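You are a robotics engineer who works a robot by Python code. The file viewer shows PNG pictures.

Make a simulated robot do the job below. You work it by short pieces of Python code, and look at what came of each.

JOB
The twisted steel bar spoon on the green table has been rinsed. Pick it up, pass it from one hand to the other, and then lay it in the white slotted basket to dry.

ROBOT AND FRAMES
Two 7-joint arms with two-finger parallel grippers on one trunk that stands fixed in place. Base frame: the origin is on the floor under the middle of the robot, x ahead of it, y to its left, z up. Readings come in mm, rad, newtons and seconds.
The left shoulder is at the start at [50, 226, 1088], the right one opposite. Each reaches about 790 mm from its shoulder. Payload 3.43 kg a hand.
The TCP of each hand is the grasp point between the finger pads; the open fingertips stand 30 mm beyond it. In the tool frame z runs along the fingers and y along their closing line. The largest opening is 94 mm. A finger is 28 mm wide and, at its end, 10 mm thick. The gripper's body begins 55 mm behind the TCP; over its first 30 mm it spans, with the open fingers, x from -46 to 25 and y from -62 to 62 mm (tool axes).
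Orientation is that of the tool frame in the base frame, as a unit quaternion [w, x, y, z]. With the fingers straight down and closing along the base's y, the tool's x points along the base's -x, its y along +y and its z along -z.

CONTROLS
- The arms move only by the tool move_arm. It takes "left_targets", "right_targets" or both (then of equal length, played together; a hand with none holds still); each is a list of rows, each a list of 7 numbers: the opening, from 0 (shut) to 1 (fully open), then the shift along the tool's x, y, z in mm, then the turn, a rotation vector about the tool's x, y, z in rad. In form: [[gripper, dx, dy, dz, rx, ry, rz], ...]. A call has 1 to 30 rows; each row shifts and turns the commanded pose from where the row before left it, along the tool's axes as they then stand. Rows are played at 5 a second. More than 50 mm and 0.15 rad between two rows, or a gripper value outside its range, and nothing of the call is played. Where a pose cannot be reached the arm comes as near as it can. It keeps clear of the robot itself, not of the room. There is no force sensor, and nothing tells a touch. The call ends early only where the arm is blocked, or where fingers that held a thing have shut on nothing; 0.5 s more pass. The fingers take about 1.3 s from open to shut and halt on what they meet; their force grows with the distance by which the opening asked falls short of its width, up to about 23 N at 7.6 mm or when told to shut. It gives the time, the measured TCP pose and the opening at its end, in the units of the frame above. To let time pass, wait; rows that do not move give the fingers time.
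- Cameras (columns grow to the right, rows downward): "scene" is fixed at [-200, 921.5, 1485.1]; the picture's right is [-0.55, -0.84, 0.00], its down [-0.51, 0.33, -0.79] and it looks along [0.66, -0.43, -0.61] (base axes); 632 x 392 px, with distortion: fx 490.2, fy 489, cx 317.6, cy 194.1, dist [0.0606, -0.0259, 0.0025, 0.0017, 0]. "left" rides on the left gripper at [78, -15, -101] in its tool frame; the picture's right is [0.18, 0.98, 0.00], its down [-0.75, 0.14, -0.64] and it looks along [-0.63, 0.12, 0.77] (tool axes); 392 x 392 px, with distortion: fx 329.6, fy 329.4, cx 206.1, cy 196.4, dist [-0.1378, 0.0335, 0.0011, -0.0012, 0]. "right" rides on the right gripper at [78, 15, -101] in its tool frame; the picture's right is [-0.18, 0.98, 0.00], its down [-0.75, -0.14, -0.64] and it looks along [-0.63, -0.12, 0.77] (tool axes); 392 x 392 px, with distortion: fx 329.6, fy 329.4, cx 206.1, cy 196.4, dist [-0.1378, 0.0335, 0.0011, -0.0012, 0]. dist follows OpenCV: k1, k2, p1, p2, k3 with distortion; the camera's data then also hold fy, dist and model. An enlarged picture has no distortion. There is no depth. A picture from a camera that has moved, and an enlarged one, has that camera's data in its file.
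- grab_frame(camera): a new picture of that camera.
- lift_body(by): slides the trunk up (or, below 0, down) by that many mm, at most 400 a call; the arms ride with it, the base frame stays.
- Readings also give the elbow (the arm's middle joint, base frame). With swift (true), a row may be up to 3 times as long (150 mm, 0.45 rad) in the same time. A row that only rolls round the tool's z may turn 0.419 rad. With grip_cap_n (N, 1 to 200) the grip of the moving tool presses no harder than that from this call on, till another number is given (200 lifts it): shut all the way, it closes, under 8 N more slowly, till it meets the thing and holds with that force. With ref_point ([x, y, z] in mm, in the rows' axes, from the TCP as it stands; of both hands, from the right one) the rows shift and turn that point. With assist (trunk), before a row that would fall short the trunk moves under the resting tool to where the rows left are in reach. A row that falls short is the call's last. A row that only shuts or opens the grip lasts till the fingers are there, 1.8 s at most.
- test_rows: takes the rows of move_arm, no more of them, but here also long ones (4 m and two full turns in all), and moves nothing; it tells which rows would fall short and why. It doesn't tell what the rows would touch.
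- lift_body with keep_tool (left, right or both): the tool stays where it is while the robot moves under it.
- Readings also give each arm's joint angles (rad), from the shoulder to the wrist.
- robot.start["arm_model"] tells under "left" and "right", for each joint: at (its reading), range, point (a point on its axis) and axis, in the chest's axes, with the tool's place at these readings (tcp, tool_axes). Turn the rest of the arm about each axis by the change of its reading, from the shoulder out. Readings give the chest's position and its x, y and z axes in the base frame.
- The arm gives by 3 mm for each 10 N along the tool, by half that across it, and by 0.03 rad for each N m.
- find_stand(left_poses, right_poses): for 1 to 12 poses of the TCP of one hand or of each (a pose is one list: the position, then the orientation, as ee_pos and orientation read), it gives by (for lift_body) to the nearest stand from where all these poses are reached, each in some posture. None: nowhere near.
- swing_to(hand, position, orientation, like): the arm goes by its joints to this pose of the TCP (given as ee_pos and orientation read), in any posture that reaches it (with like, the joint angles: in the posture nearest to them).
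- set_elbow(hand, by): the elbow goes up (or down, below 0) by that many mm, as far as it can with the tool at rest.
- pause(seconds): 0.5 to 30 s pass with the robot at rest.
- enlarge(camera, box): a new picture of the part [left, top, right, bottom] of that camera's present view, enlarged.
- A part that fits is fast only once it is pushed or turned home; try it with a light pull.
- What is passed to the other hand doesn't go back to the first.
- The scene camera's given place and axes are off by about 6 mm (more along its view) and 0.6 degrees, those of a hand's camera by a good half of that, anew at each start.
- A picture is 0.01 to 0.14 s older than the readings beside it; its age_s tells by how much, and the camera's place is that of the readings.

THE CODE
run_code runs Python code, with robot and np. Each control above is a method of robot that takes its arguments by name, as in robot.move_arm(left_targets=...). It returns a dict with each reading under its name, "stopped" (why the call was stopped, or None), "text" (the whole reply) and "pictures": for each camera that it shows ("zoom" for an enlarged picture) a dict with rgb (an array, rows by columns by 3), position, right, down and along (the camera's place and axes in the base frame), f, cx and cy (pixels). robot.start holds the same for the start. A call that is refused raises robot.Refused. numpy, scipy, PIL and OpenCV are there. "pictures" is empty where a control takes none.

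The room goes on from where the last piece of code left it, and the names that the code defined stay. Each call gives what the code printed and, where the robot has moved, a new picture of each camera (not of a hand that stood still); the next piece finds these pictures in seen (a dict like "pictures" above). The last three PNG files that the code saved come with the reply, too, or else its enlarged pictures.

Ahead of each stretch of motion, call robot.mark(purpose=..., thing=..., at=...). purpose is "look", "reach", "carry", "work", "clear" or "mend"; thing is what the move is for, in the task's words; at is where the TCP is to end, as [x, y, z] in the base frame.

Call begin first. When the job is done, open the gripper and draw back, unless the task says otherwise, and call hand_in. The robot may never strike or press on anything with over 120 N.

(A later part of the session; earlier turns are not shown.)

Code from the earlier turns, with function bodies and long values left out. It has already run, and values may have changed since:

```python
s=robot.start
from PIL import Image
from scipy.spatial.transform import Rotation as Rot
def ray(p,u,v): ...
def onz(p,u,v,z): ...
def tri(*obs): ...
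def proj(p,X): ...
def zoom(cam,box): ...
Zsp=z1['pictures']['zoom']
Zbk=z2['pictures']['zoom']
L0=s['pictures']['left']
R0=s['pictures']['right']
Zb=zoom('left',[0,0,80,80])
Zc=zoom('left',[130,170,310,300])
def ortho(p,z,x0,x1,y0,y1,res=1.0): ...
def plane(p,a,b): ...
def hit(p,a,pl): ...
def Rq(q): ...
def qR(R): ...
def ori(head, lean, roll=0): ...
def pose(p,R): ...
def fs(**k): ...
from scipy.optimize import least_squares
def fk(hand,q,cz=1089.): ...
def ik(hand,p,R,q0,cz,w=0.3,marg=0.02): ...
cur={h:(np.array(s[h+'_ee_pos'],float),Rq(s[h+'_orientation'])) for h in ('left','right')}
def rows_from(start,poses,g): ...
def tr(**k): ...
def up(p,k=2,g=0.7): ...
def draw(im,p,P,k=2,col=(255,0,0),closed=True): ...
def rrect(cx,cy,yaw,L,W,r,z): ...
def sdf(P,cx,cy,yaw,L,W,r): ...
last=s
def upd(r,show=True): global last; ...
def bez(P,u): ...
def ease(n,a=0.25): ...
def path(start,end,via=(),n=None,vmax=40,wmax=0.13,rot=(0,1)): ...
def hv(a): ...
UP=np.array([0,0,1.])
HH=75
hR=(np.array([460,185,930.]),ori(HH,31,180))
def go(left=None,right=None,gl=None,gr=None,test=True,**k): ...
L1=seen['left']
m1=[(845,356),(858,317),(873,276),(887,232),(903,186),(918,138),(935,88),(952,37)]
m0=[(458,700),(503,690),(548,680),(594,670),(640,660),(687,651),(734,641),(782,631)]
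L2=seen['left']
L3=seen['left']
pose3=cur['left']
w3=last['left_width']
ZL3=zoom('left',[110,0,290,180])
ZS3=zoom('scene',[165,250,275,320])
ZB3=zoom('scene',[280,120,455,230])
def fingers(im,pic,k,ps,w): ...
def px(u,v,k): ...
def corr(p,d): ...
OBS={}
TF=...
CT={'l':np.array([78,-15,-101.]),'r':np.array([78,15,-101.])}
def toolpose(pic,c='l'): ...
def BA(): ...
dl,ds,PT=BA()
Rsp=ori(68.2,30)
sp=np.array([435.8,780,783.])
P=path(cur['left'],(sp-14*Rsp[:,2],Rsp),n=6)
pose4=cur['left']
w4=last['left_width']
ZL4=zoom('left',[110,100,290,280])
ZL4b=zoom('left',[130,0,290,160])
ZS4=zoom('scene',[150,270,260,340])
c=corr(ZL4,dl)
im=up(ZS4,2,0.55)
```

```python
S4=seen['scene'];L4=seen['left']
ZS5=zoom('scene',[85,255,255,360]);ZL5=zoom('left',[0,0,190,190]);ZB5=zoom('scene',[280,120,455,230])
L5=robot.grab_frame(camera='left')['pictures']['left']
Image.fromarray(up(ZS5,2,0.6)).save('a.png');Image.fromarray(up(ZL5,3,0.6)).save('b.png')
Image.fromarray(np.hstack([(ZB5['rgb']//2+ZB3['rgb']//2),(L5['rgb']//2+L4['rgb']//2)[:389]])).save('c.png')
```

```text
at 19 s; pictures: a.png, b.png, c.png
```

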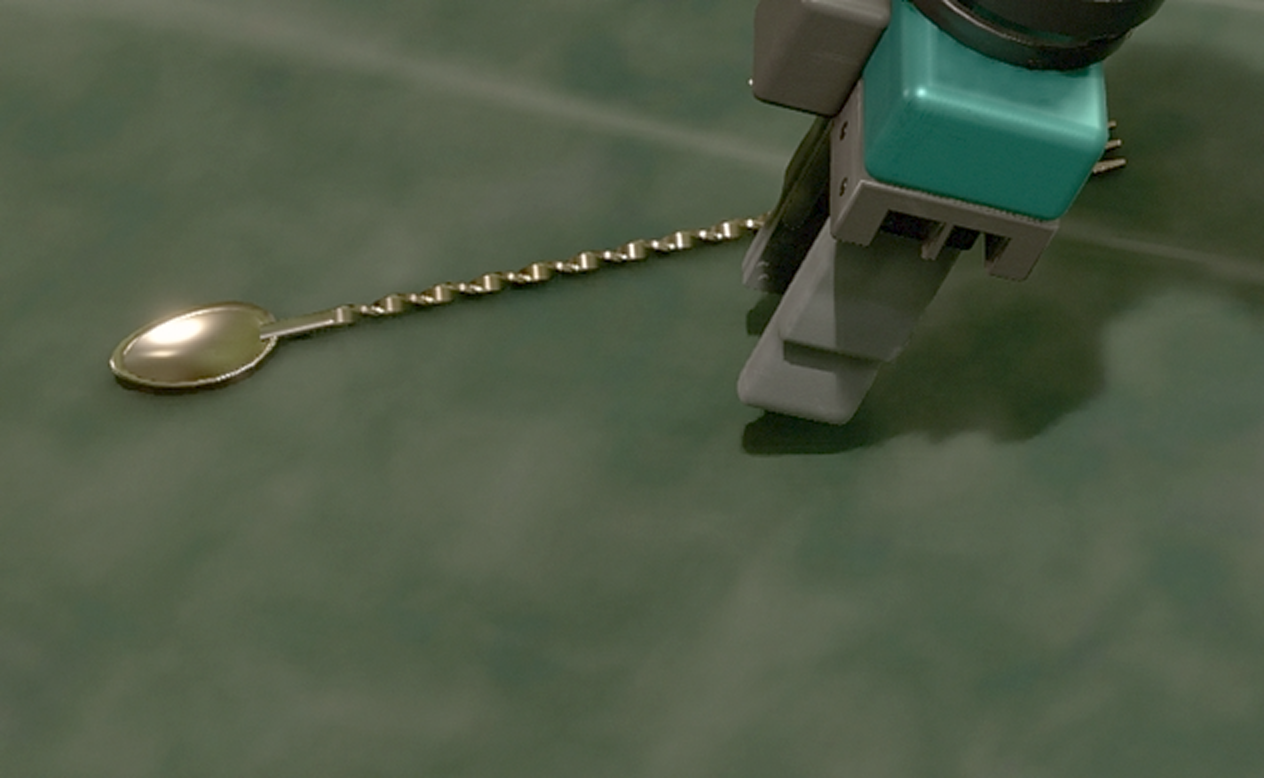

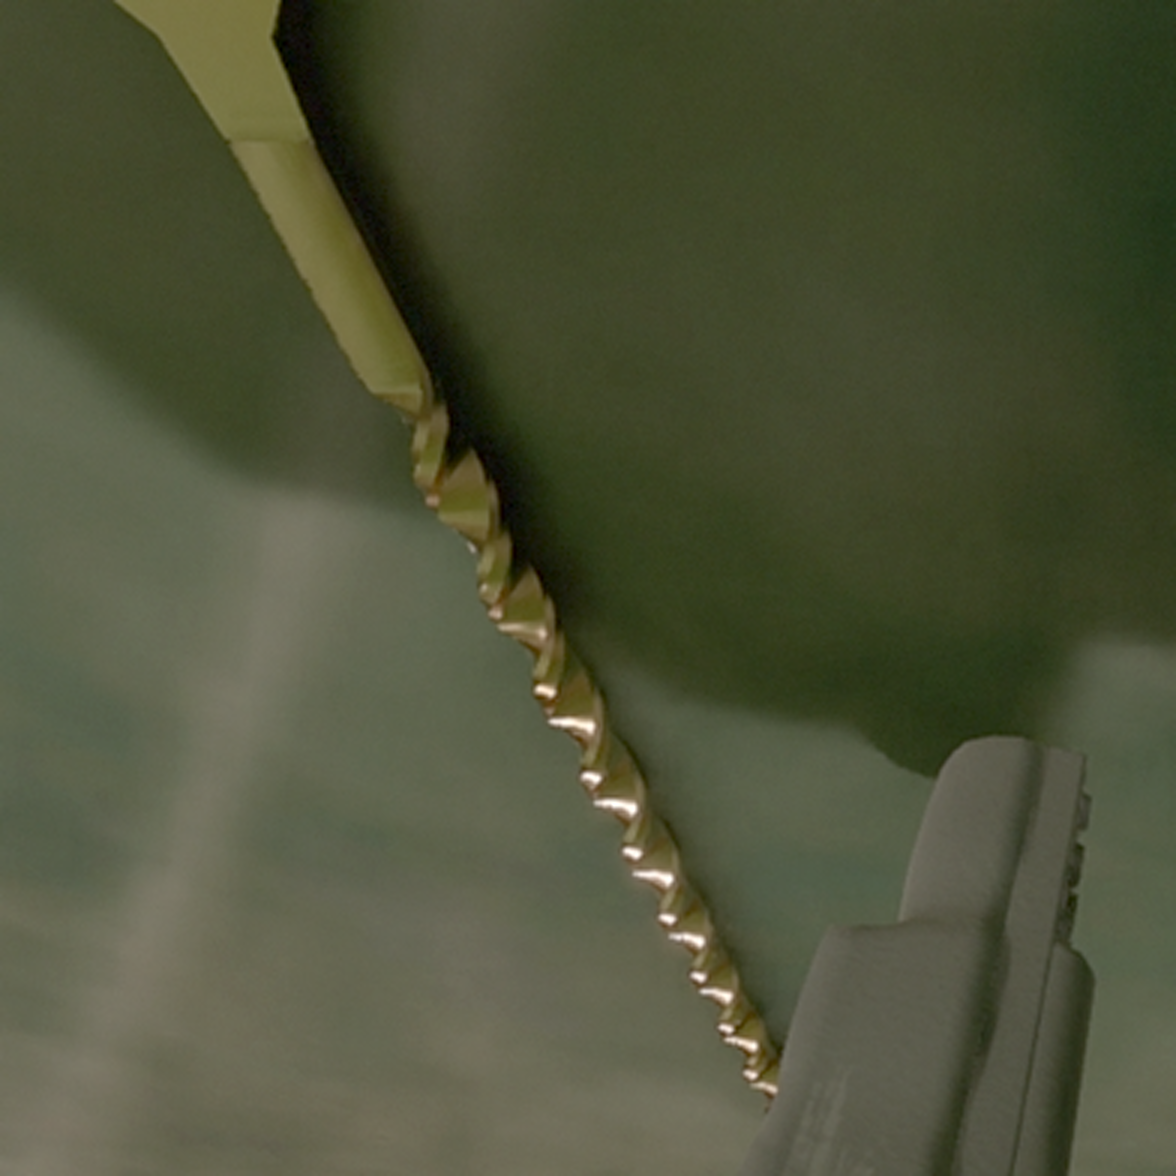

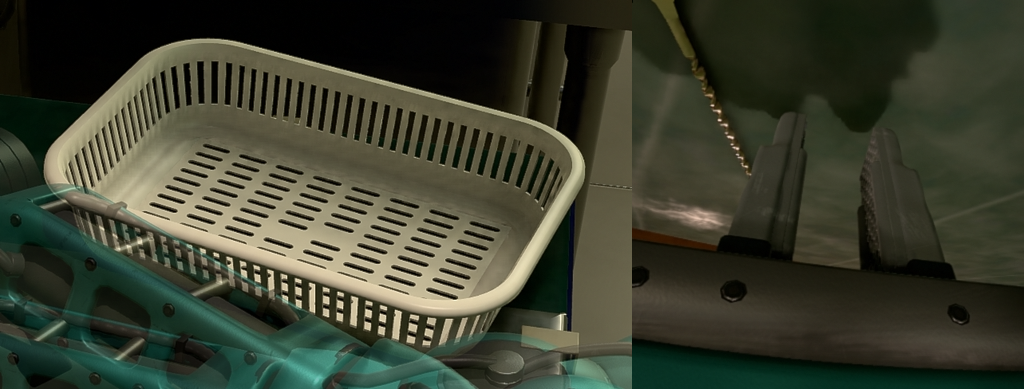

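```python
TF+=[('l',ZL4,px(421,104,3),pose4,w4,1,-1),('l',ZL4,px(864,182,3),pose4,w4,1,1),('s',ZS4,px(420,258,2),toolpose(ZL4),w4,-1,-1)]
OBS['shadow']=[('l',ZL4,px(760,218,3)),('s',ZS4,px(417,488,2))]
dl,ds,PT=BA()
cs=corr(ZS5,ds);cl=corr(ZL5,dl)
pl=plane(cs,px(343,315,2),px(727,231,2))
for uv in [(272,142),(403,385),(578,725),(765,1085)]: print(hit(cl,px(*uv,3),pl).round(1),onz(cl,*px(*uv,3),753.5).round(1))
print('fork tip',onz(cs,*px(1122,144,2),755),'tw0',onz(cs,*px(334,317,2),754.5),'tip',onz(cs,*px(111,365,2),757))
# outer lower corner of the near finger in the scene picture
p,R=toolpose(ZL4)
print(proj(corr(ZS4,ds),p+np.array([[13,w4/2+9.5,29],[-13,w4/2+9.5,29]])@R.T)*2+.5)
print(R.round(4),cur['left'][1].round(4))
```

```text
[ 0.0003 -0.0012 -0.0015  1.7183 -0.7183  1.9972  0.0013 -0.0042  0.0022
  0.5199 -0.2689  0.2658  1.3151  0.0243] cost 4.609667725549958
tw1 [427.8 759.9 752.8] [1.1 1.1 1.7]
tw0 [482.4 896.1 754.2] [1.2 1.4 1.5]
tip [501.1 946.  756.6] [1.2 1.5 1.5]
c1 [396.8 239.6 748.1] [1.3 1.2 3.1]
c2 [412.  224.  748.5] [1.6 1.5 3.4]
c3 [369.9 213.9 749.4] [1.2 1.5 3.3]
f0 [699.9 480.3 754.7] [3.3 1.2 3.4]
f1 [693.7 491.  754.7] [3.2 1.1 3.3]
f2 [688.3 501.9 754. ] [3.  1.1 3.2]
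f3 [682.3 512.8 754. ] [5.8 1.5 6.6]
f4 [676.6 523.8 753.5] [2.8 1.1 3.1]
f5 [669.8 534.6 754.7] [5.7 1.9 6.8]
f6 [664.1 545.5 754.4] [5.7 2.1 6.9]
f7 [658.2 556.4 754.5] [5.6 2.3 6.9]
shadow [433.3 806.2 751.5] [1.  1.2 1.3]
[488.6 725.3 748.1] [483.6 721.6 753.5]
[492.2 742.8 749.5] [488.3 739.3 753.5]
[503.2 781.5 749.7] [499.  776.6 753.5]
[523.5 856.3 750.9] [520.  850.7 753.5]
fork tip [469.89454745 683.63316705 755.        ] tw0 [526.96866019 881.25805642 754.5       ] tip [539.80756206 933.735039   757.        ]
[[566.31627906 463.01112512]
 [414.48176154 431.47215534]]
[[-0.3302 -0.9241  0.1921]
 [-0.7989  0.382   0.4646]
 [-0.5028 -0.     -0.8645]] [[-0.3288 -0.9256  0.1877]
 [-0.8     0.3786  0.4654]
 [-0.5019  0.0028 -0.8649]]
at 19 s; pictures: none, as the robot has not moved
```

```python
hs=74.0;LEAN=40
Rsp=ori(hs,LEAN);sp=np.array([489.3,740.4,782.0])+18*hv(hs)
print(sp,np.linalg.norm(sp-190*Rsp[:,2]-[50,225.6,998.6]))
hL=(hR[0]+118*hv(HH),ori(HH-180,LEAN))
print(tr(left_targets=rows_from(cur['left'],[(sp,Rsp),(sp+60*UP-10*hv(50),Rsp),(np.array([470,540,930.]),ori(-15,LEAN)),hL],0.3)))
robot.mark(purpose='mend',thing='twisted steel bar spoon',at=sp.round().tolist())
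p,R=cur['left']
P=path(cur['left'],(sp+5*UP,Rsp),via=[p+14*UP+0.3*(sp-p)*[1,1,0],sp+38*UP],n=7)
r=go(left=P,gl=0.29)
pose6=cur['left'];w6=last['left_width']
ZL6=zoom('left',[120,70,280,230]);ZS6=zoom('scene',[150,255,260,325])
Image.fromarray(up(ZL6,3,0.5)).save('a.png');Image.fromarray(up(ZS6,2,0.5)).save('b.png');print(toolpose(ZL6)[0])
```

```text
[494.2614724  757.70271053 782.        ] 587.893327841388
every row is in reach
t: 21.3
left_ee_pos: [495.1, 758.2, 785.4]
left_orientation: [0.273, -0.566, 0.75, 0.205]
left_width: 27.5
left_joint angles: [1.365, 1.037, -1.447, 0.517, 1.005, -0.986, 0.969]
left_elbow: [217.0, 476.3, 967.3]
right_ee_pos: [405.8, 24.6, 985.3]
right_orientation: [-0.13, 0.774, 0.596, 0.171]
right_width: 47.1
right_joint angles: [1.852, 0.415, -1.379, 1.768, -1.297, 1.381, 0.103]
right_elbow: [327.1, -329.7, 1084.4]
left joints allow a turn about the tool's z of: [4.014, -2.094]
trunk travel left (down, up): [-26.0, 241.0]
chest position: [0.1, 0.2, 998.6]
chest axes: [[1.0, 0.0, 0.0002], [0.0, 1.0, -0.0001], [-0.0002, 0.0001, 1.0]]
[495.0120258  759.05952164 786.06160964]
at 21 s; pictures: scene, left, a.png, b.png
```

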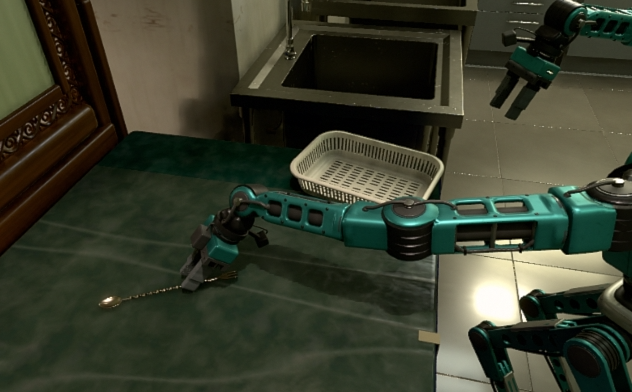

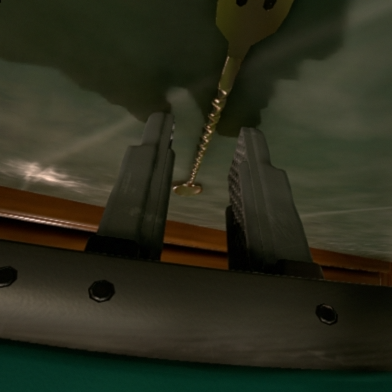

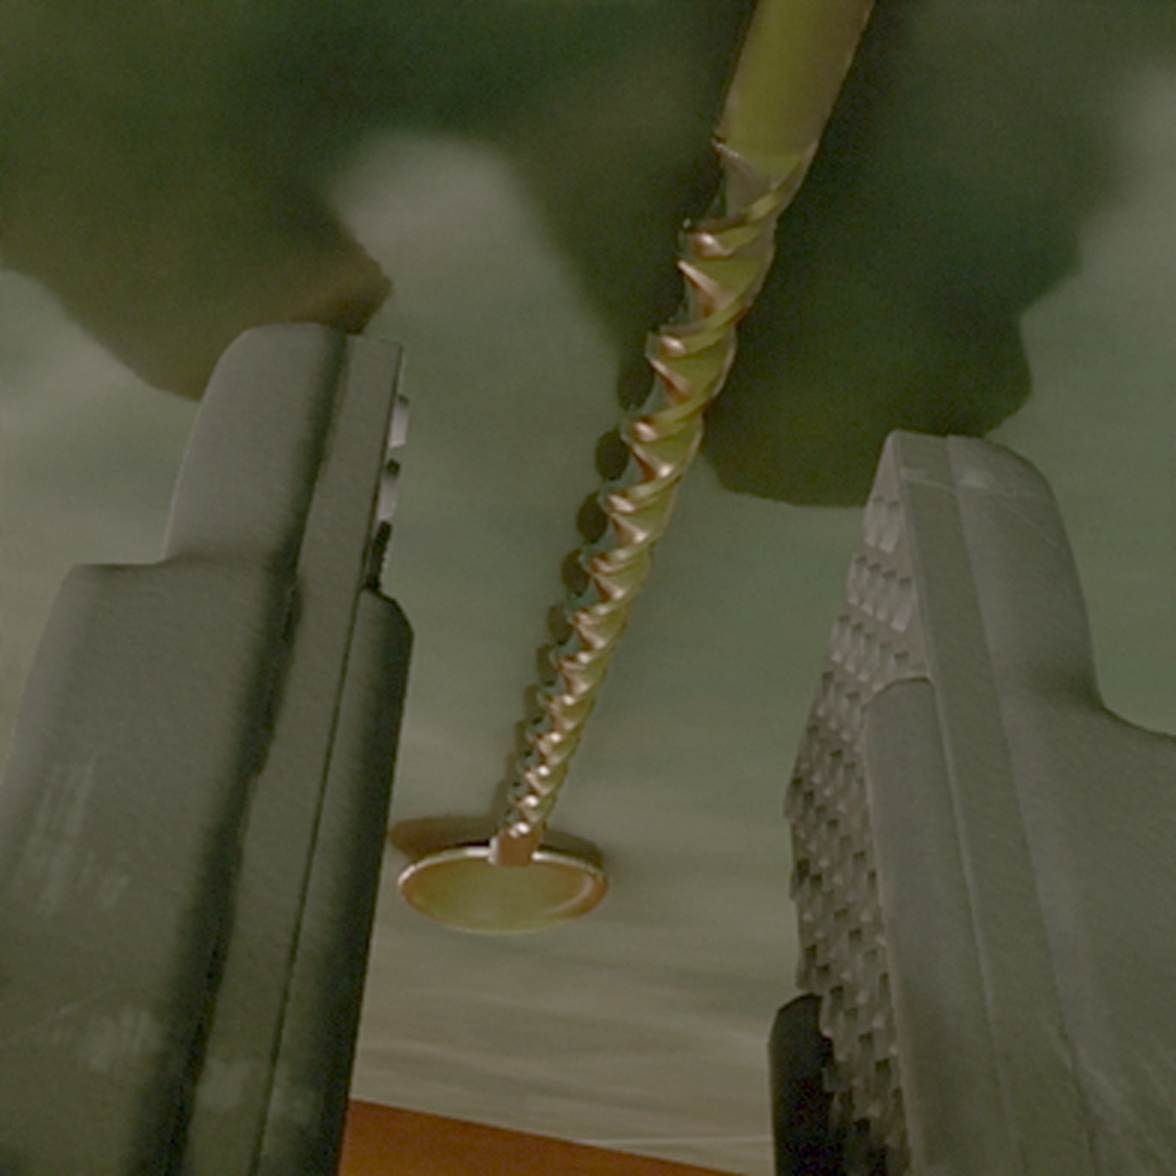

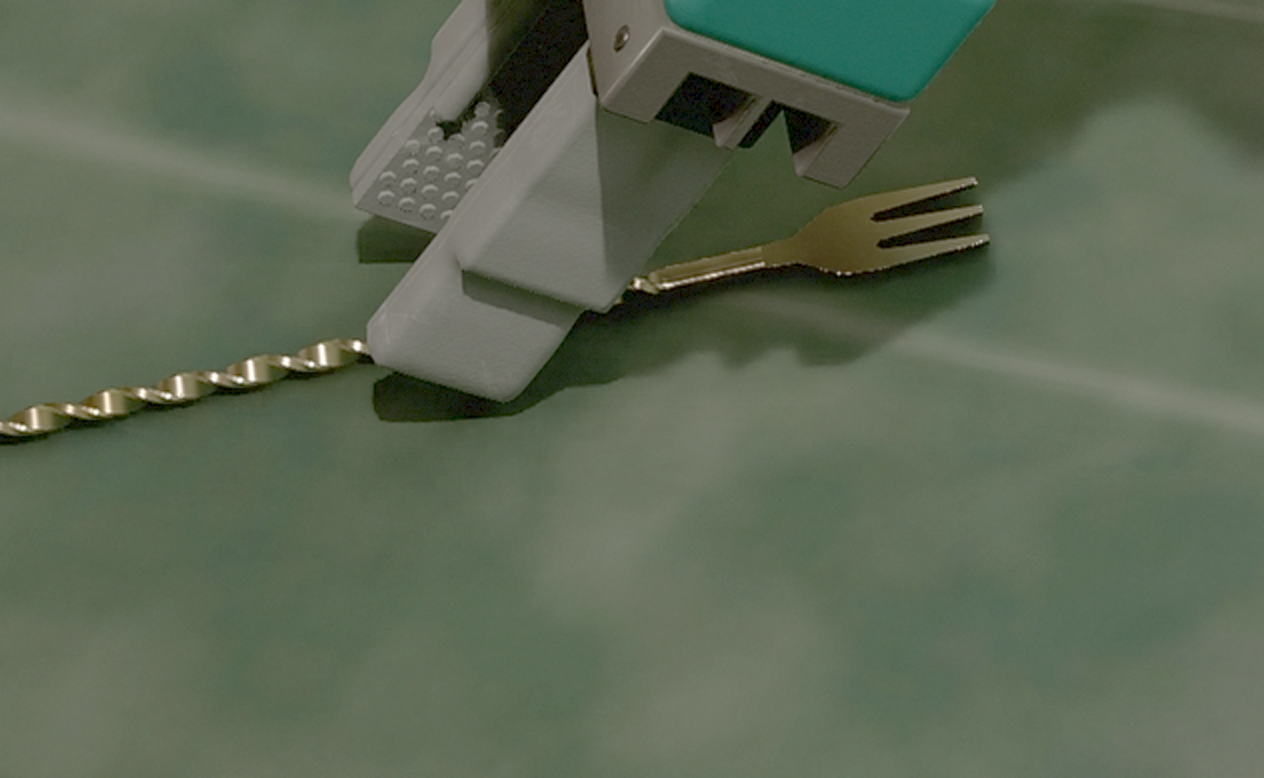

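```python
c6=corr(ZL6,dl);cs6=corr(ZS6,ds)
pl=plane(c6,px(768,150,3),px(523,820,3))
for uv in [(403,385),(578,725),(765,1085)]: print(hit(cl,px(*uv,3),pl).round(1))
for uv in [(652,281),(330,355),(36,419)]: print('s',hit(cs6,px(*uv,2),pl).round(1))
print(tri((c6,*px(770,140,3)),(cl,*px(403,385,3)),(cs6,*px(652,281,2))))
sh,e=tri((c6,*px(800,502,3)),(cs6,*px(374,400,2)));print('shadow',sh,e)
p,R=toolpose(ZL6)
fc=p+R@[-13.5,w6/2+1.3+4,30];ld=(sh-fc)/np.linalg.norm(sh-fc);print(fc,ld)
cn=p+R@[13.5,-w6/2-1.3,30];o,d=ray(c6,*px(390,288,3));t=np.linalg.lstsq(np.stack([ld,-d],1),o-cn,rcond=None);print('corner',cn,proj(c6,cn)*3+1,'gap',t[0][0]*ld[2],t[1])
print('other corner',p+R@[13.5,w6/2+1.3,30],'mid offset',(pl[0]@(p+R@[13.5,0,30])-pl[1]),pl[0]@R[:,1])
```

```text
[488.  739.1 753.8]
[497.9 775.2 754.5]
[517.  846.  755.7]
s [488.4 740.7 753.6]
s [503.1 795.5 753.8]
s [516.3 844.  754.6]
(array([488.69887482, 740.30618454, 753.15583816]), [np.float64(0.40084358360329253), np.float64(0.5532855951941364), np.float64(0.35432249042860936)])
shadow [490.71752091 792.31830586 751.46578161] [np.float64(0.22234190088751346), np.float64(0.2223419008874251)]
[484.90586439 792.77716236 771.70817201] [ 0.27588972 -0.02178274 -0.96094244]
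corner [512.0402815  763.49374186 754.45009515] [[401.34978111 345.33995529]] gap -3.596194263680596 [0.02391696]
other corner [483.10643048 771.785285   754.35694476] mid offset 1.6774133840826977 -0.9769300927285693
at 21 s; pictures: none, as the robot has not moved
```

```python
p,R=cur['left'];g=p-3.7*UP+1.4*R[:,1]
robot.mark(purpose='reach',thing='twisted steel bar spoon',at=g.round().tolist())
r=go(left=[(g,R),(g,R)],gl=[0.29,0],grip_cap_n=200)
ZL7=zoom('left',[120,70,280,230]);ZS7=zoom('scene',[150,255,260,325])
Image.fromarray(up(ZL7,2,0.5)).save('a.png');Image.fromarray(up(ZS7,2,0.5)).save('b.png');print(toolpose(ZL7)[0])
```

```text
t: 22.1
left_ee_pos: [493.4, 758.8, 781.0]
left_orientation: [0.273, -0.566, 0.751, 0.205]
left_width: 3.4
left_joint angles: [1.354, 1.04, -1.447, 0.524, 1.005, -0.983, 0.977]
left_elbow: [217.0, 480.3, 964.4]
right_ee_pos: [405.7, 24.4, 985.2]
right_orientation: [-0.131, 0.773, 0.596, 0.171]
right_width: 47.1
right_joint angles: [1.852, 0.415, -1.379, 1.768, -1.297, 1.381, 0.103]
right_elbow: [327.1, -329.7, 1084.4]
left joints allow a turn about the tool's z of: [4.014, -2.094]
trunk travel left (down, up): [-26.0, 241.0]
chest position: [-0.0, -0.0, 998.6]
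chest axes: [[1.0, 0.0, 0.0003], [0.0, 1.0, 0.0003], [-0.0003, -0.0003, 1.0]]
[493.38931854 757.52177028 783.73881692]
at 22 s; pictures: scene, left, a.png, b.png
```

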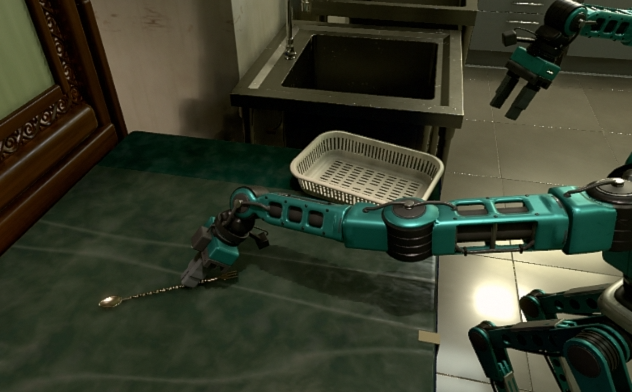

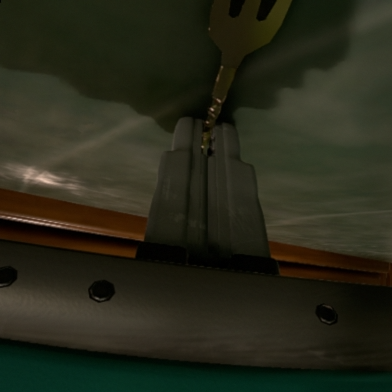

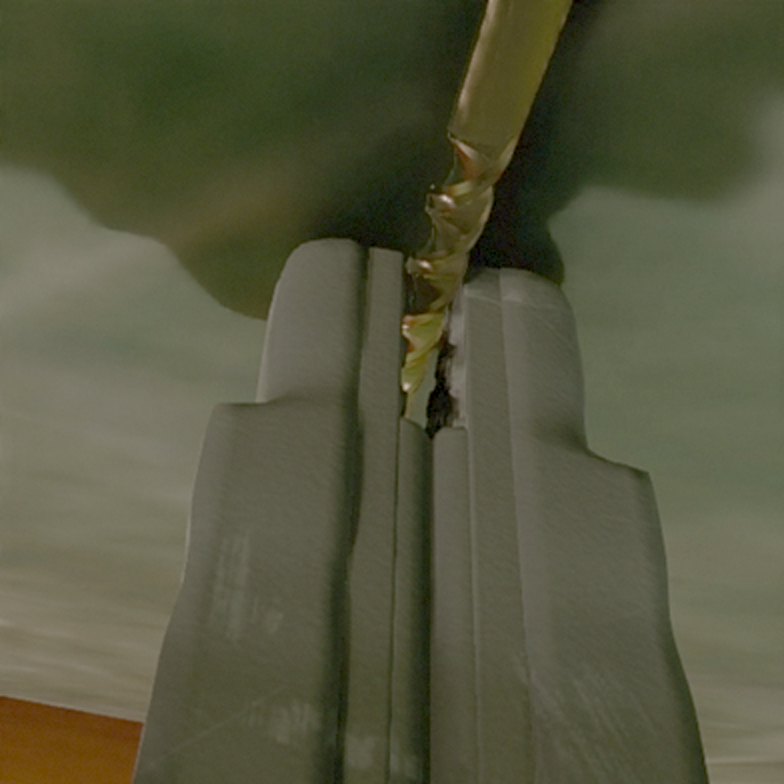

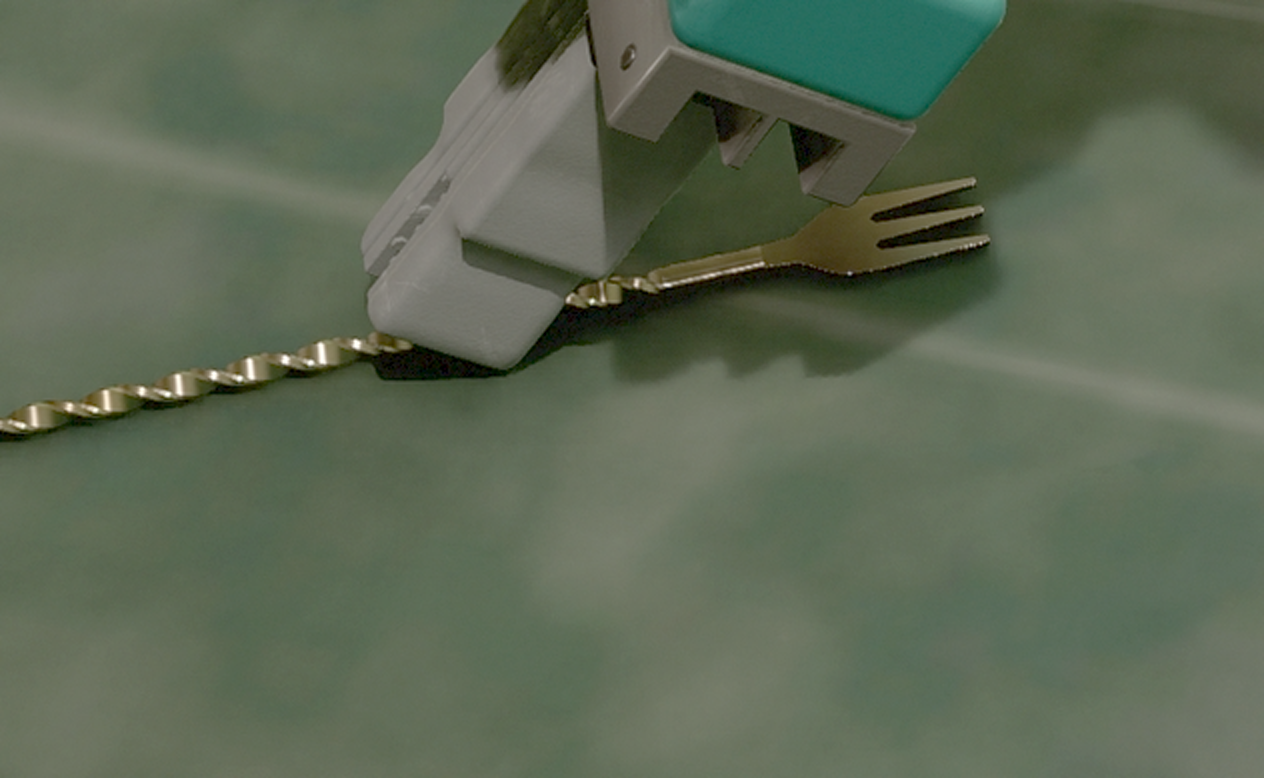

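```python
gp=(np.array([493.6,758.6,782.2]),cur['left'][1])
robot.mark(purpose='carry',thing='twisted steel bar spoon',at=hL[0].round().tolist())
p,R=cur['left']
P=path(cur['left'],(p+35*UP-10*hv(55),R),via=[p+20*UP],n=5)
r=go(left=P,gl=0)
ZL8=zoom('left',[120,70,280,230]);ZS8=zoom('scene',[85,235,255,340])
Image.fromarray(np.hstack([up(ZL7,2,0.5),up(ZL8,2,0.5)])).save('a.png');Image.fromarray(up(ZS8,2,0.5)).save('b.png')
```

```text
t: 23.5
left_ee_pos: [486.6, 748.9, 817.1]
left_orientation: [0.273, -0.566, 0.751, 0.205]
left_width: 3.4
left_joint angles: [1.419, 1.136, -1.438, 0.714, 0.951, -1.096, 1.025]
left_elbow: [193.3, 495.1, 977.7]
right_ee_pos: [405.8, 24.6, 985.3]
right_orientation: [-0.131, 0.774, 0.596, 0.17]
right_width: 47.1
right_joint angles: [1.852, 0.415, -1.379, 1.768, -1.297, 1.381, 0.103]
right_elbow: [327.1, -329.7, 1084.4]
left joints allow a turn about the tool's z of: [4.014, -1.92]
trunk travel left (down, up): [-26.0, 241.0]
chest position: [0.1, 0.2, 998.6]
chest axes: [[1.0, 0.0, 0.0001], [0.0, 1.0, 0.0], [-0.0001, 0.0, 1.0]]
at 24 s; pictures: scene, left, a.png, b.png
```

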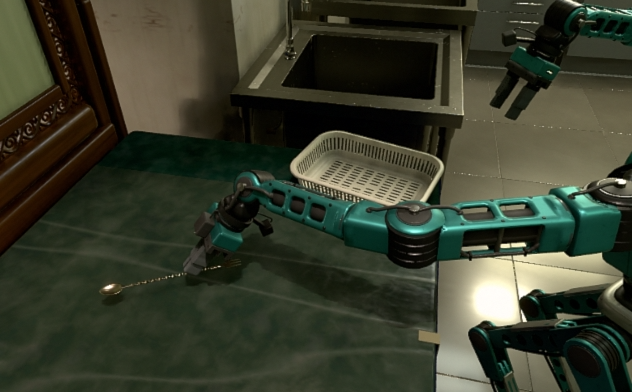

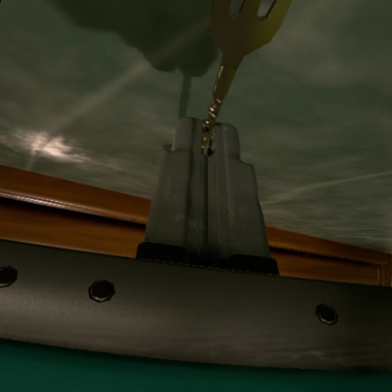

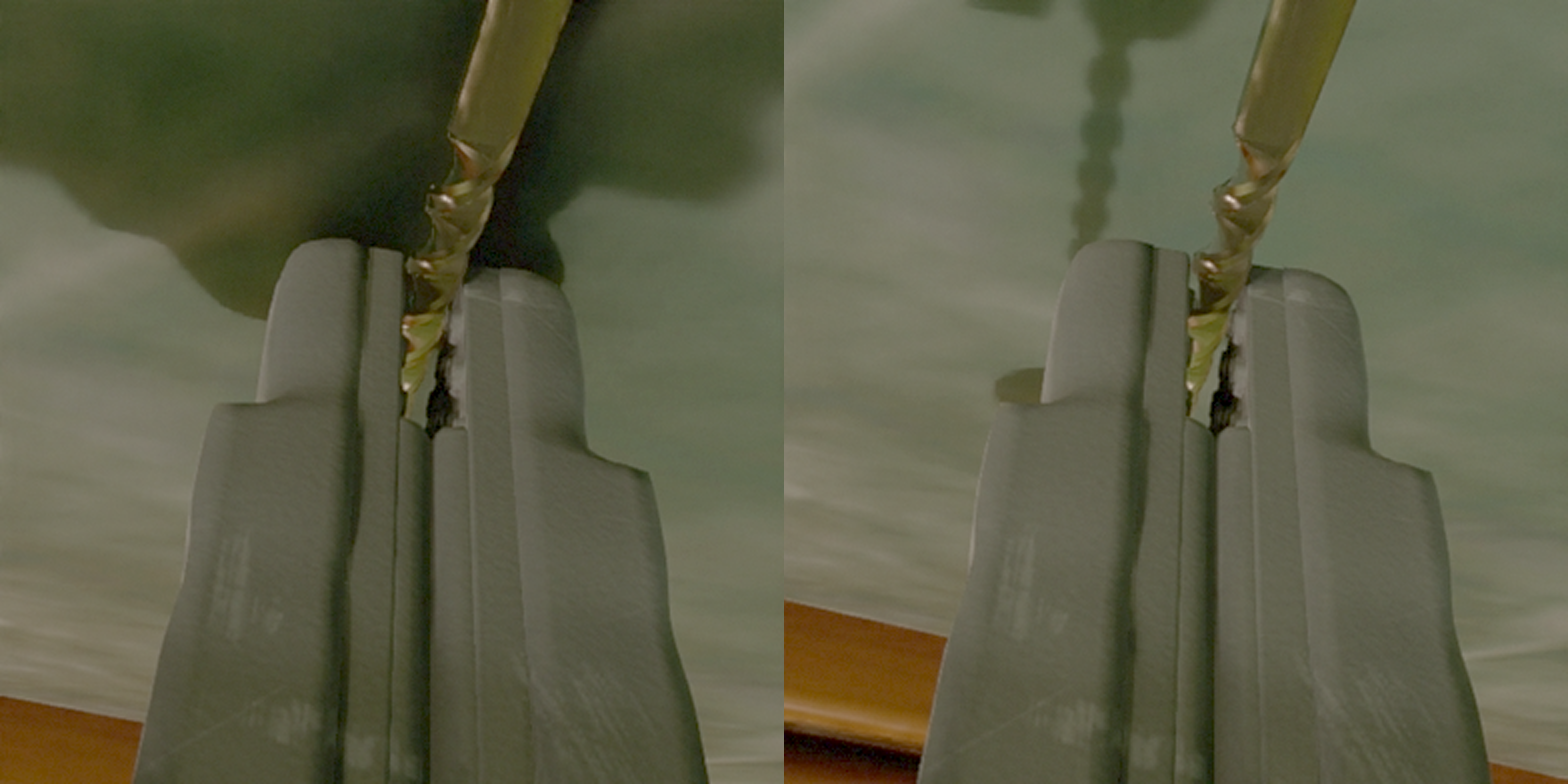

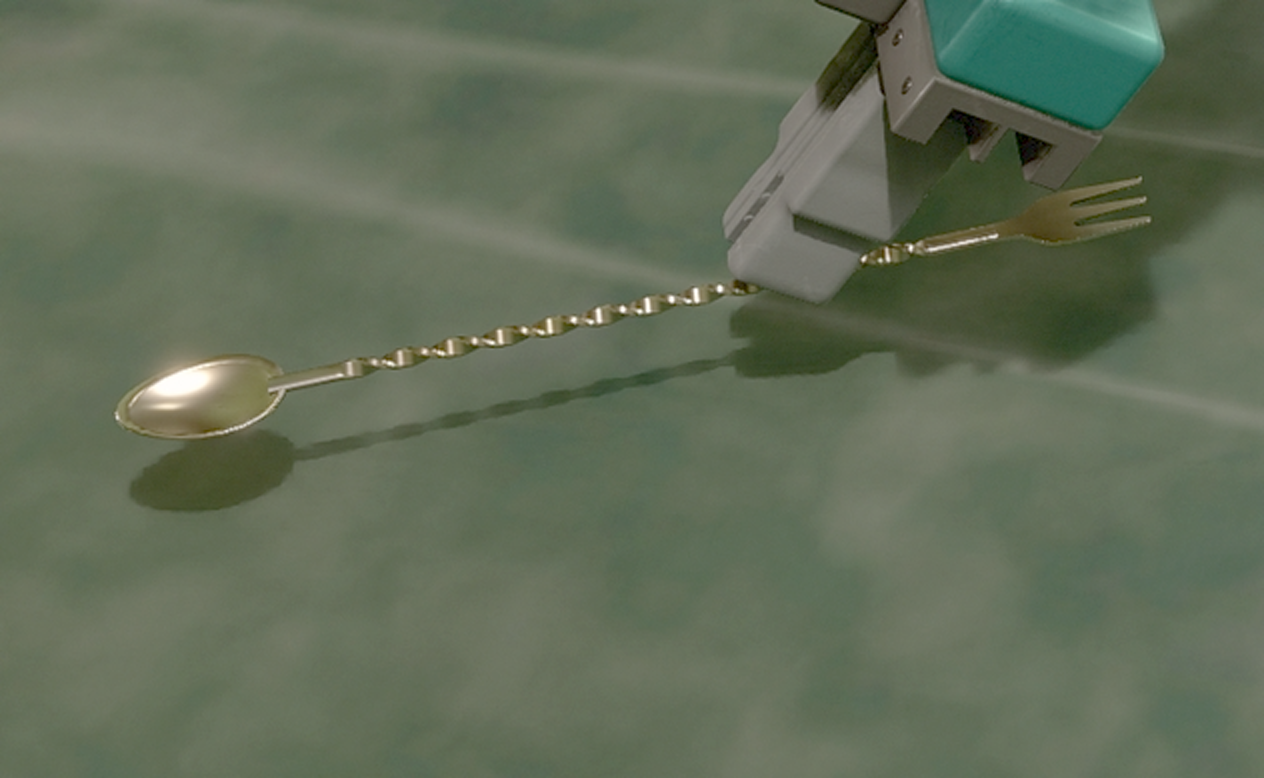

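```python
SPw=np.array([[472.5,684,755],[488.4,740.3,753.6],[526.5,881,755.5],[540,933.5,757.5]])
SPl=(SPw-gp[0])@gp[1];print(SPl.round(1))
HH=78
hR=(np.array([478,188,903.]),ori(HH,31,180));hL=(hR[0]+116*hv(HH)+2*UP,ori(HH-180,40))
n=30
p,R=cur['left']
P=path(cur['left'],hL,via=[p+110*UP-40*hv(70),np.array([500,520,910.])],n=n)
Rend=Rot.from_euler('z',HH-180-74,degrees=True).as_matrix()@R;rv=Rot.from_matrix(Rend.T@hL[1]).as_rotvec()
P=[(a,Rot.from_euler('z',e*(HH-180-74),degrees=True).as_matrix()@R@Rot.from_rotvec(e*rv).as_matrix()) for (a,b),e in zip(P,ease(n))]
preR=(hR[0]-70*hR[1][:,2],hR[1])
Q=[cur['right']]*18+path(cur['right'],preR,via=[preR[0]-35*hR[1][:,2]],n=12)
print(np.array([np.r_[a,a+b@SPl[3]] for a,b in P[::2]]).round())
robot.mark(purpose='carry',thing='twisted steel bar spoon',at=hL[0].round().tolist())
r=go(left=P,gl=0,right=Q,gr=[0.5]*18+list(np.linspace(0.48,0.36,12)))
pL9=cur['left'];pR9=cur['right']
ZS9=zoom('scene',[330,75,490,174])
im=up(ZS9,2,0.6);draw(im,corr(ZS9,ds),pL9[0]+SPl@pL9[1].T,2,closed=False);Image.fromarray(im).save('a.png')
ZR9=zoom('right',[90,0,310,220]);im=up(ZR9,3,0.7);draw(im,ZR9,pL9[0]+SPl@pL9[1].T,3,closed=False);fingers(im,ZR9,3,toolpose(ZR9,'r'),last['right_width']+2.6);Image.fromarray(im).save('b.png')
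```

```text
[[  76.9   -0.3  -28.9]
 [  32.9   -0.     9.7]
 [ -80.1    2.2  101.8]
 [-122.9    3.7  135. ]]
[[486. 748. 819. 535. 922. 794.]
 [485. 742. 833. 551. 910. 809.]
 [483. 724. 856. 579. 878. 832.]
 [483. 694. 878. 612. 821. 853.]
 [484. 658. 892. 641. 749. 867.]
 [487. 620. 901. 661. 669. 876.]
 [489. 581. 905. 670. 585. 881.]
 [492. 542. 908. 668. 501. 883.]
 [494. 503. 909. 655. 420. 884.]
 [497. 463. 909. 632. 343. 884.]
 [499. 424. 908. 600. 274. 884.]
 [500. 385. 907. 561. 215. 883.]
 [501. 348. 906. 521. 168. 882.]
 [502. 319. 905. 488. 139. 881.]
 [502. 303. 905. 470. 125. 881.]]
t: 29.9
left_ee_pos: [505.9, 302.8, 904.9]
left_orientation: [0.217, 0.729, 0.592, -0.266]
left_width: 3.4
left_joint angles: [1.546, 0.951, -1.347, 1.166, 2.183, -1.709, -1.456]
left_elbow: [240.4, 460.1, 997.3]
right_ee_pos: [470.8, 153.7, 962.6]
right_orientation: [-0.166, 0.75, 0.605, 0.207]
right_width: 34.0
right_joint angles: [1.772, 0.017, -1.419, 1.258, -1.379, 1.241, -0.087]
right_elbow: [347.1, -210.0, 1065.0]
left joints allow a turn about the tool's z of: [1.571, -4.712]
right joints allow a turn about the tool's z of: [3.142, -2.793]
trunk travel left (down, up): [-26.0, 241.0]
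chest position: [-0.8, 0.2, 999.2]
chest axes: [[1.0, 0.0, -0.0001], [0.0, 1.0, -0.0001], [0.0001, 0.0001, 1.0]]
at 30 s; pictures: scene, right, left, a.png, b.png
```

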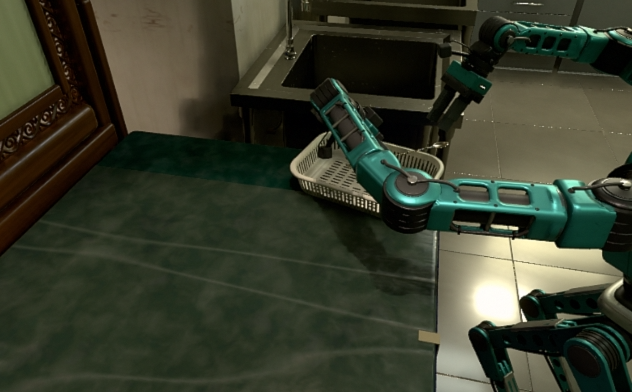

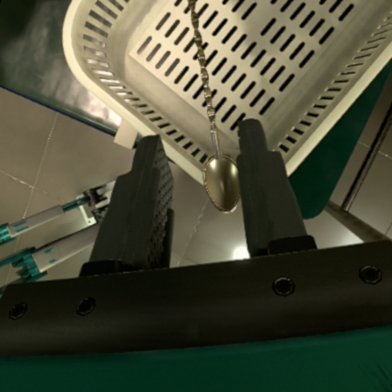

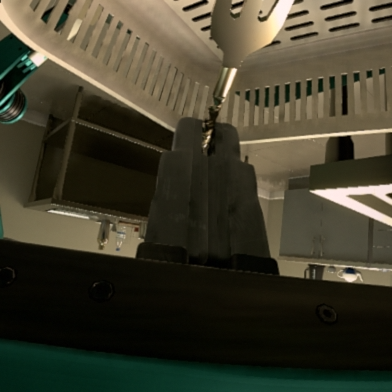

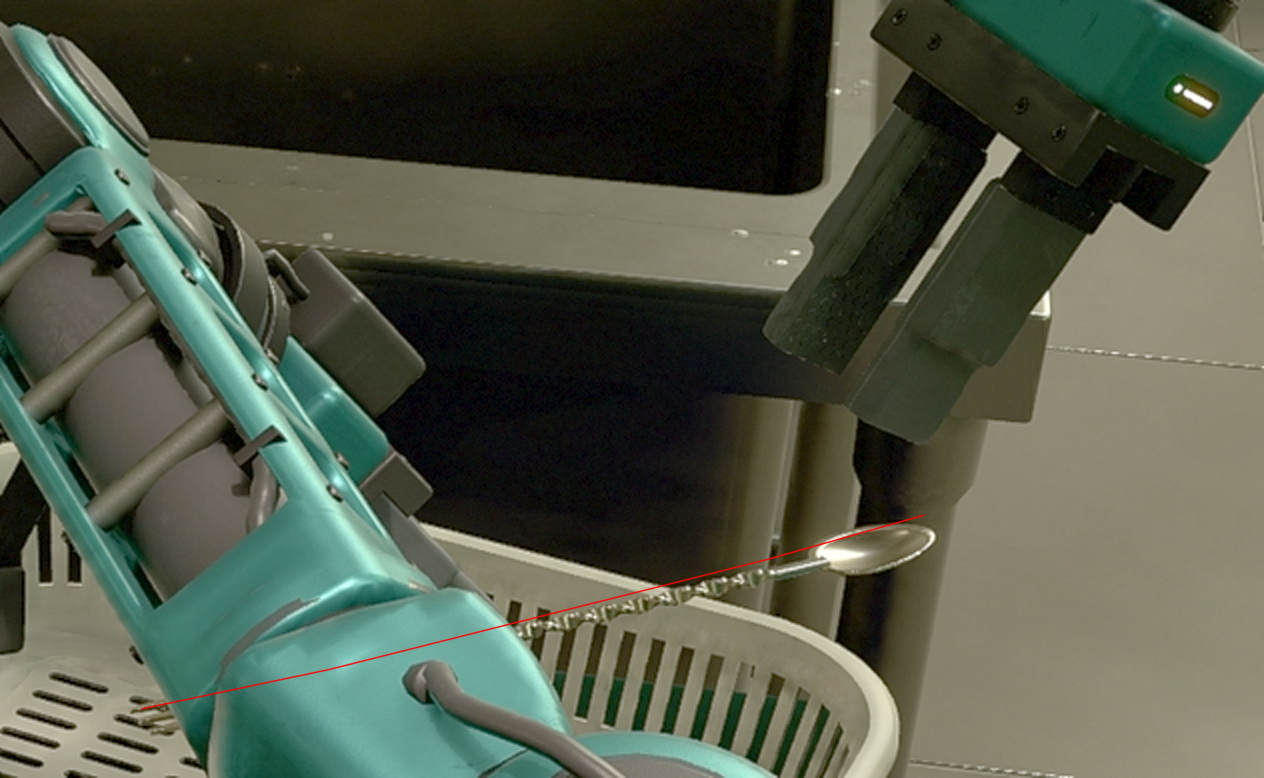

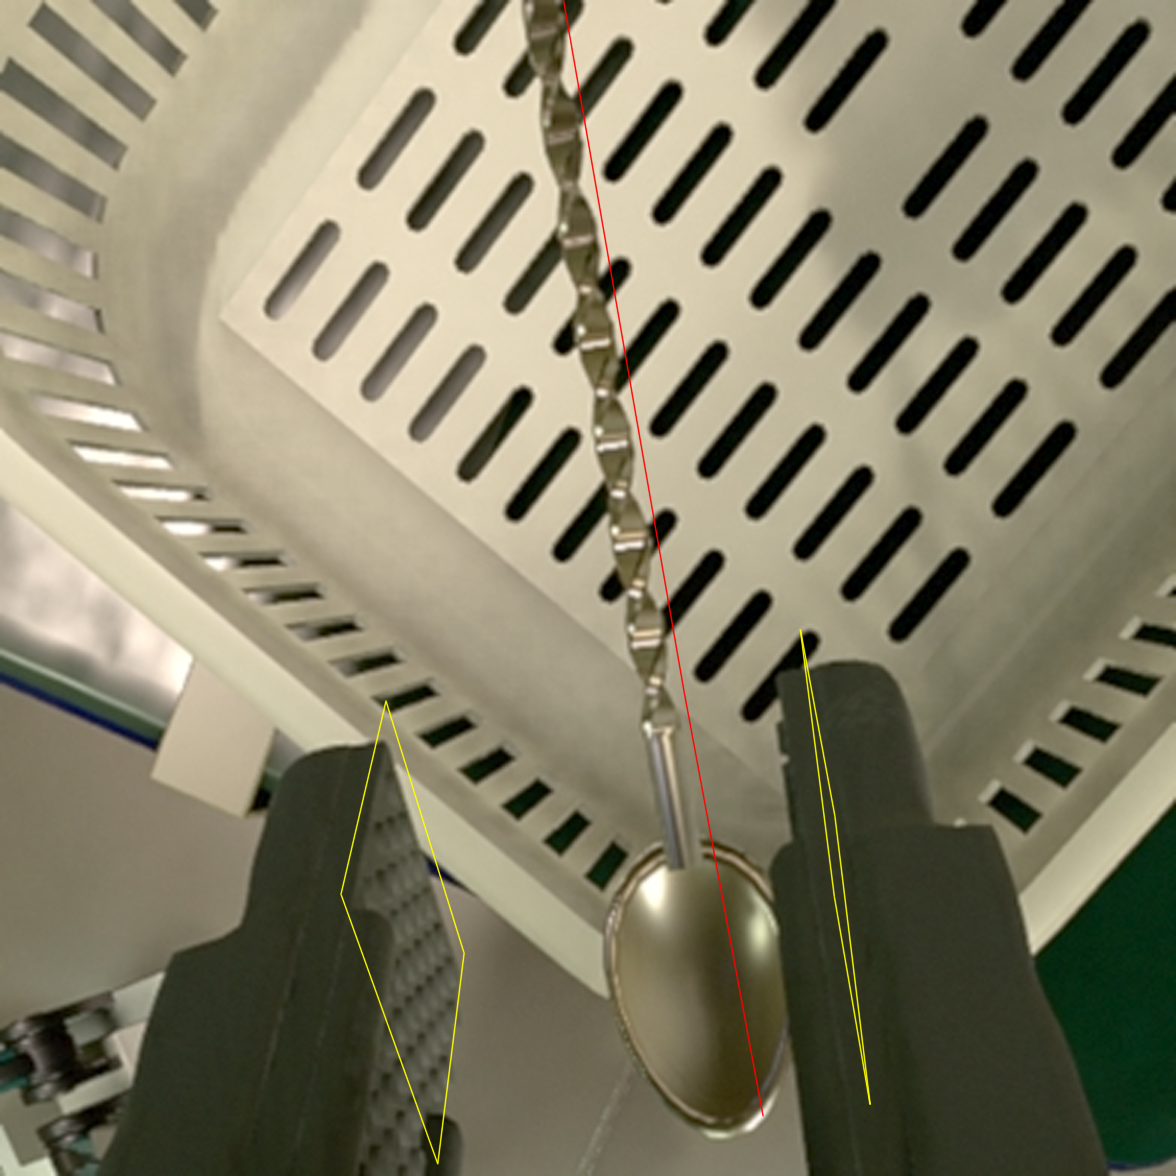

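```python
wR9=last['right_width']
OBS['h_tw0']=[('r',ZR9,px(661,731,3)),('s',ZS9,px(771,574,2))]
OBS['h_neck']=[('r',ZR9,px(683,868,3)),('s',ZS9,px(829,561,2))]
OBS['h_tip']=[('r',ZR9,px(724,1137,3)),('s',ZS9,px(935,536,2))]
OBS['c3'].append(('r',ZR9,px(151,776,3)))
OBS['g0']=[('r',ZR9,px(781,676,3)),('s',ZB3,px(970,453,2))]
OBS['g1']=[('r',ZR9,px(733,636,3)),('s',ZB3,px(958,472,2))]
OBS['g2']=[('r',ZR9,px(1035,469,3)),('s',ZB3,px(809,407,2))]
OBS['g3']=[('r',ZR9,px(946,166,3)),('s',ZB3,px(678,455,2))]
OBS['g4']=[('r',ZR9,px(846,81,3)),('s',ZB3,px(650,492,2))]
for n_ in ('g0','g1','g2','g3','g4'): print(n_,tri(*[(p,*uv) for c,p,uv in OBS[n_]]))
```

```text
g0 (array([495.26295449, 180.68466521, 760.99016395]), [np.float64(1.9365221952665594), np.float64(1.9365221952665381)])
g1 (array([489.44915576, 191.27808438, 760.53013577]), [np.float64(1.8070157631898525), np.float64(1.8070157631897903)])
g2 (array([555.37356042, 200.62417349, 752.34853603]), [np.float64(0.16597382718461406), np.float64(0.16597382718466963)])
g3 (array([558.30731658, 258.45578805, 751.97729079]), [np.float64(0.06633913229349814), np.float64(0.06633913229379365)])
g4 (array([546.55710522, 279.96811028, 751.55196572]), [np.float64(0.27601804010039765), np.float64(0.2760180401003014)])
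at 30 s; pictures: none, as the robot has not moved
```

```python
OBS['g0']=[('r',ZR9,px(781,676,3)),('s',ZB3,px(958,472,2))]
OBS['g1']=[('r',ZR9,px(733,636,3)),('s',ZB3,px(946,490,2))]
pR0=(np.array(s['right_ee_pos']),Rq(s['right_orientation']))
TF+=[('r',ZR9,px(384,742,3),pR9,wR9,1,-1),('r',ZR9,px(777,674,3),pR9,wR9,1,1),('r',R0,px(979-784,291,2),pR0,94.2,1,-1),('r',R0,px(1392-784,221,2),pR0,94.2,1,1),('s',ZS9,px(840,374,2),pR9,wR9,-1,1),('s',ZS9,px(846,406,2),pR9,wR9,1,-1)]
def BA():
    names=list(OBS);X0=np.array([tri(*[(p,*uv) for c,p,uv in OBS[n]])[0] for n in names])
    def res(c,p,uv,X,dd,sig):
        o,d=ray(corr(p,dd[c]),*uv);return np.cross(X-o,d)/sig
    def f(x):
        dd={'l':x[:6],'s':x[6:12],'r':x[14:20]};out=[x[:3]/0.004,x[3:6]/2.,x[14:17]/0.004,x[17:20]/2.,x[6:9]/0.007,x[9:12]/[4,4,8],[x[12]/1.5,x[13]/1.]]
        for n,X in zip(names,x[20:].reshape(-1,3)):
            for c,p,uv in OBS[n]: out.append(res(c,p,uv,X,dd,1.0 if n[0] not in 'fg' else 1.5))
        for c,p,uv,ps,w,sx,sy in TF:
            if c!='s': ps=toolpose(p,c)
            out.append(res(c,p,uv,ps[0]+ps[1]@[sx*(13.5+x[13]),sy*(w/2+x[12]),30],dd,0.5 if c!='s' else 1.))
        return np.concatenate(out)
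    r=least_squares(f,np.r_[np.zeros(20),X0.ravel()],x_scale=np.r_[[.004]*3,[2]*3,[.004]*3,[2]*3,1,1,[.004]*3,[2]*3,np.ones(X0.size)])
    sd=np.sqrt(np.diag(np.linalg.inv(r.jac.T@r.jac)))
    print(r.x[:20].round(4),'cost',r.cost)
    PT=dict(zip(names,r.x[20:].reshape(-1,3)))
    for n,e in zip(names,sd[20:].reshape(-1,3)): print(n,PT[n].round(1),e.round(1))
    return r.x[:6],r.x[6:12],r.x[14:20],PT
dl,ds,dr,PT=BA()
cr=corr(ZR9,dr);pl=plane(corr(ZS9,ds),px(525,629,2),px(771,574,2))
A=hit(cr,px(545,30,3),pl);Bp=hit(cr,px(661,731,3),pl);u=(A-Bp)/np.linalg.norm(A-Bp)
print(A,Bp,np.degrees(np.arctan2(u[1],u[0])),np.degrees(np.arcsin(u[2])))
print((pL9[0]+SPl@pL9[1].T).round(1))
```

```text
[ 0.0005 -0.0018 -0.0018  1.8173 -0.7571  2.6561  0.0004 -0.0035  0.0008
 -0.5305 -1.1795  1.2128  1.1041 -0.0963  0.0018  0.0015  0.0003  1.208
 -2.003  -4.1104] cost 9.889183347359193
tw1 [427.7 759.9 753. ] [1.1 1.  1.6]
tw0 [482.3 895.9 754.2] [1.1 1.4 1.4]
tip [501.  945.8 756.6] [1.2 1.5 1.4]
c1 [397.  239.6 748.1] [1.1 1.1 2.1]
c2 [412.2 224.  748.6] [1.3 1.3 2.4]
c3 [370.  214.4 750.1] [0.7 0.8 1.4]
f0 [700.3 480.2 753.9] [3.2 1.2 3.2]
f1 [694.2 490.9 753.9] [3.1 1.1 3.1]
f2 [688.7 501.7 753.2] [3.  1.1 3.1]
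f3 [682.5 512.6 753.5] [5.8 1.5 6.5]
f4 [677.1 523.7 752.7] [2.7 1.1 2.9]
f5 [670.  534.4 754.2] [5.7 1.9 6.8]
f6 [664.4 545.4 753.8] [5.7 2.1 6.9]
f7 [658.5 556.2 753.8] [5.5 2.3 6.9]
shadow [433.3 806.1 751.5] [1.  1.2 1.3]
h_tw0 [480.6 177.7 874.1] [0.9 1.  1.5]
h_neck [476.4 159.6 874.7] [0.9 1.  1.5]
h_tip [468.6 124.1 875.5] [0.9 1.1 1.6]
g0 [500.2 184.9 752.6] [1.4 1.4 2.3]
g1 [494.1 195.8 752.9] [1.4 1.4 2.3]
g2 [559.5 203.5 752.7] [1.6 1.4 2.4]
g3 [562.2 261.7 752.7] [1.6 1.4 2.2]
g4 [550.3 283.3 752.5] [1.5 1.4 2.1]
[497.38286146 260.67400751 874.79712136] [480.16858751 177.24922033 874.58518785] 78.34094757780461 0.14255154481015184
[[521.5 378.6 877.4]
 [509.8 321.3 876.2]
 [482.1 178.2 878.8]
 [472.5 124.9 881. ]]
at 30 s; pictures: none, as the robot has not moved
```

```python
hR=(np.array([480.6,177.7,899.5])+12*hv(78.2),ori(78.2,31,180))
robot.mark(purpose='reach',thing='twisted steel bar spoon',at=hR[0].round().tolist())
Q=path(cur['right'],hR,n=5)
r=go(right=Q,gr=np.linspace(0.34,0.26,5))
pR10=cur['right'];wR10=last['right_width']
ZS10=zoom('scene',[365,105,465,167]);ZR10=zoom('right',[70,40,330,300])
im=up(ZS10,2,0.55);Image.fromarray(im).save('a.png')
im=up(ZR10,3,0.7);fingers(im,corr(ZR10,dr),3,toolpose(ZR10,'r'),0);Image.fromarray(im).save('b.png');print(hR[0],toolpose(ZR10,'r')[0])
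```

```text
t: 31.3
left_ee_pos: [505.8, 302.9, 904.9]
left_orientation: [0.217, 0.728, 0.593, -0.266]
left_width: 3.4
left_joint angles: [1.546, 0.951, -1.347, 1.166, 2.183, -1.709, -1.454]
left_elbow: [240.4, 460.1, 997.3]
right_ee_pos: [482.7, 188.7, 899.8]
right_orientation: [-0.168, 0.747, 0.608, 0.209]
right_width: 25.8
right_joint angles: [1.667, -0.096, -1.487, 1.136, -1.443, 1.141, -0.141]
right_elbow: [347.7, -178.5, 1028.5]
right joints allow a turn about the tool's z of: [3.142, -2.793]
trunk travel left (down, up): [-26.0, 241.0]
chest position: [-0.8, 0.1, 999.2]
chest axes: [[1.0, 0.0, 0.0], [0.0, 1.0, 0.0], [0.0, 0.0, 1.0]]
[483.05395262 189.44640867 899.5       ] [483.34047263 188.74964681 898.66508798]
at 31 s; pictures: scene, right, a.png, b.png
```

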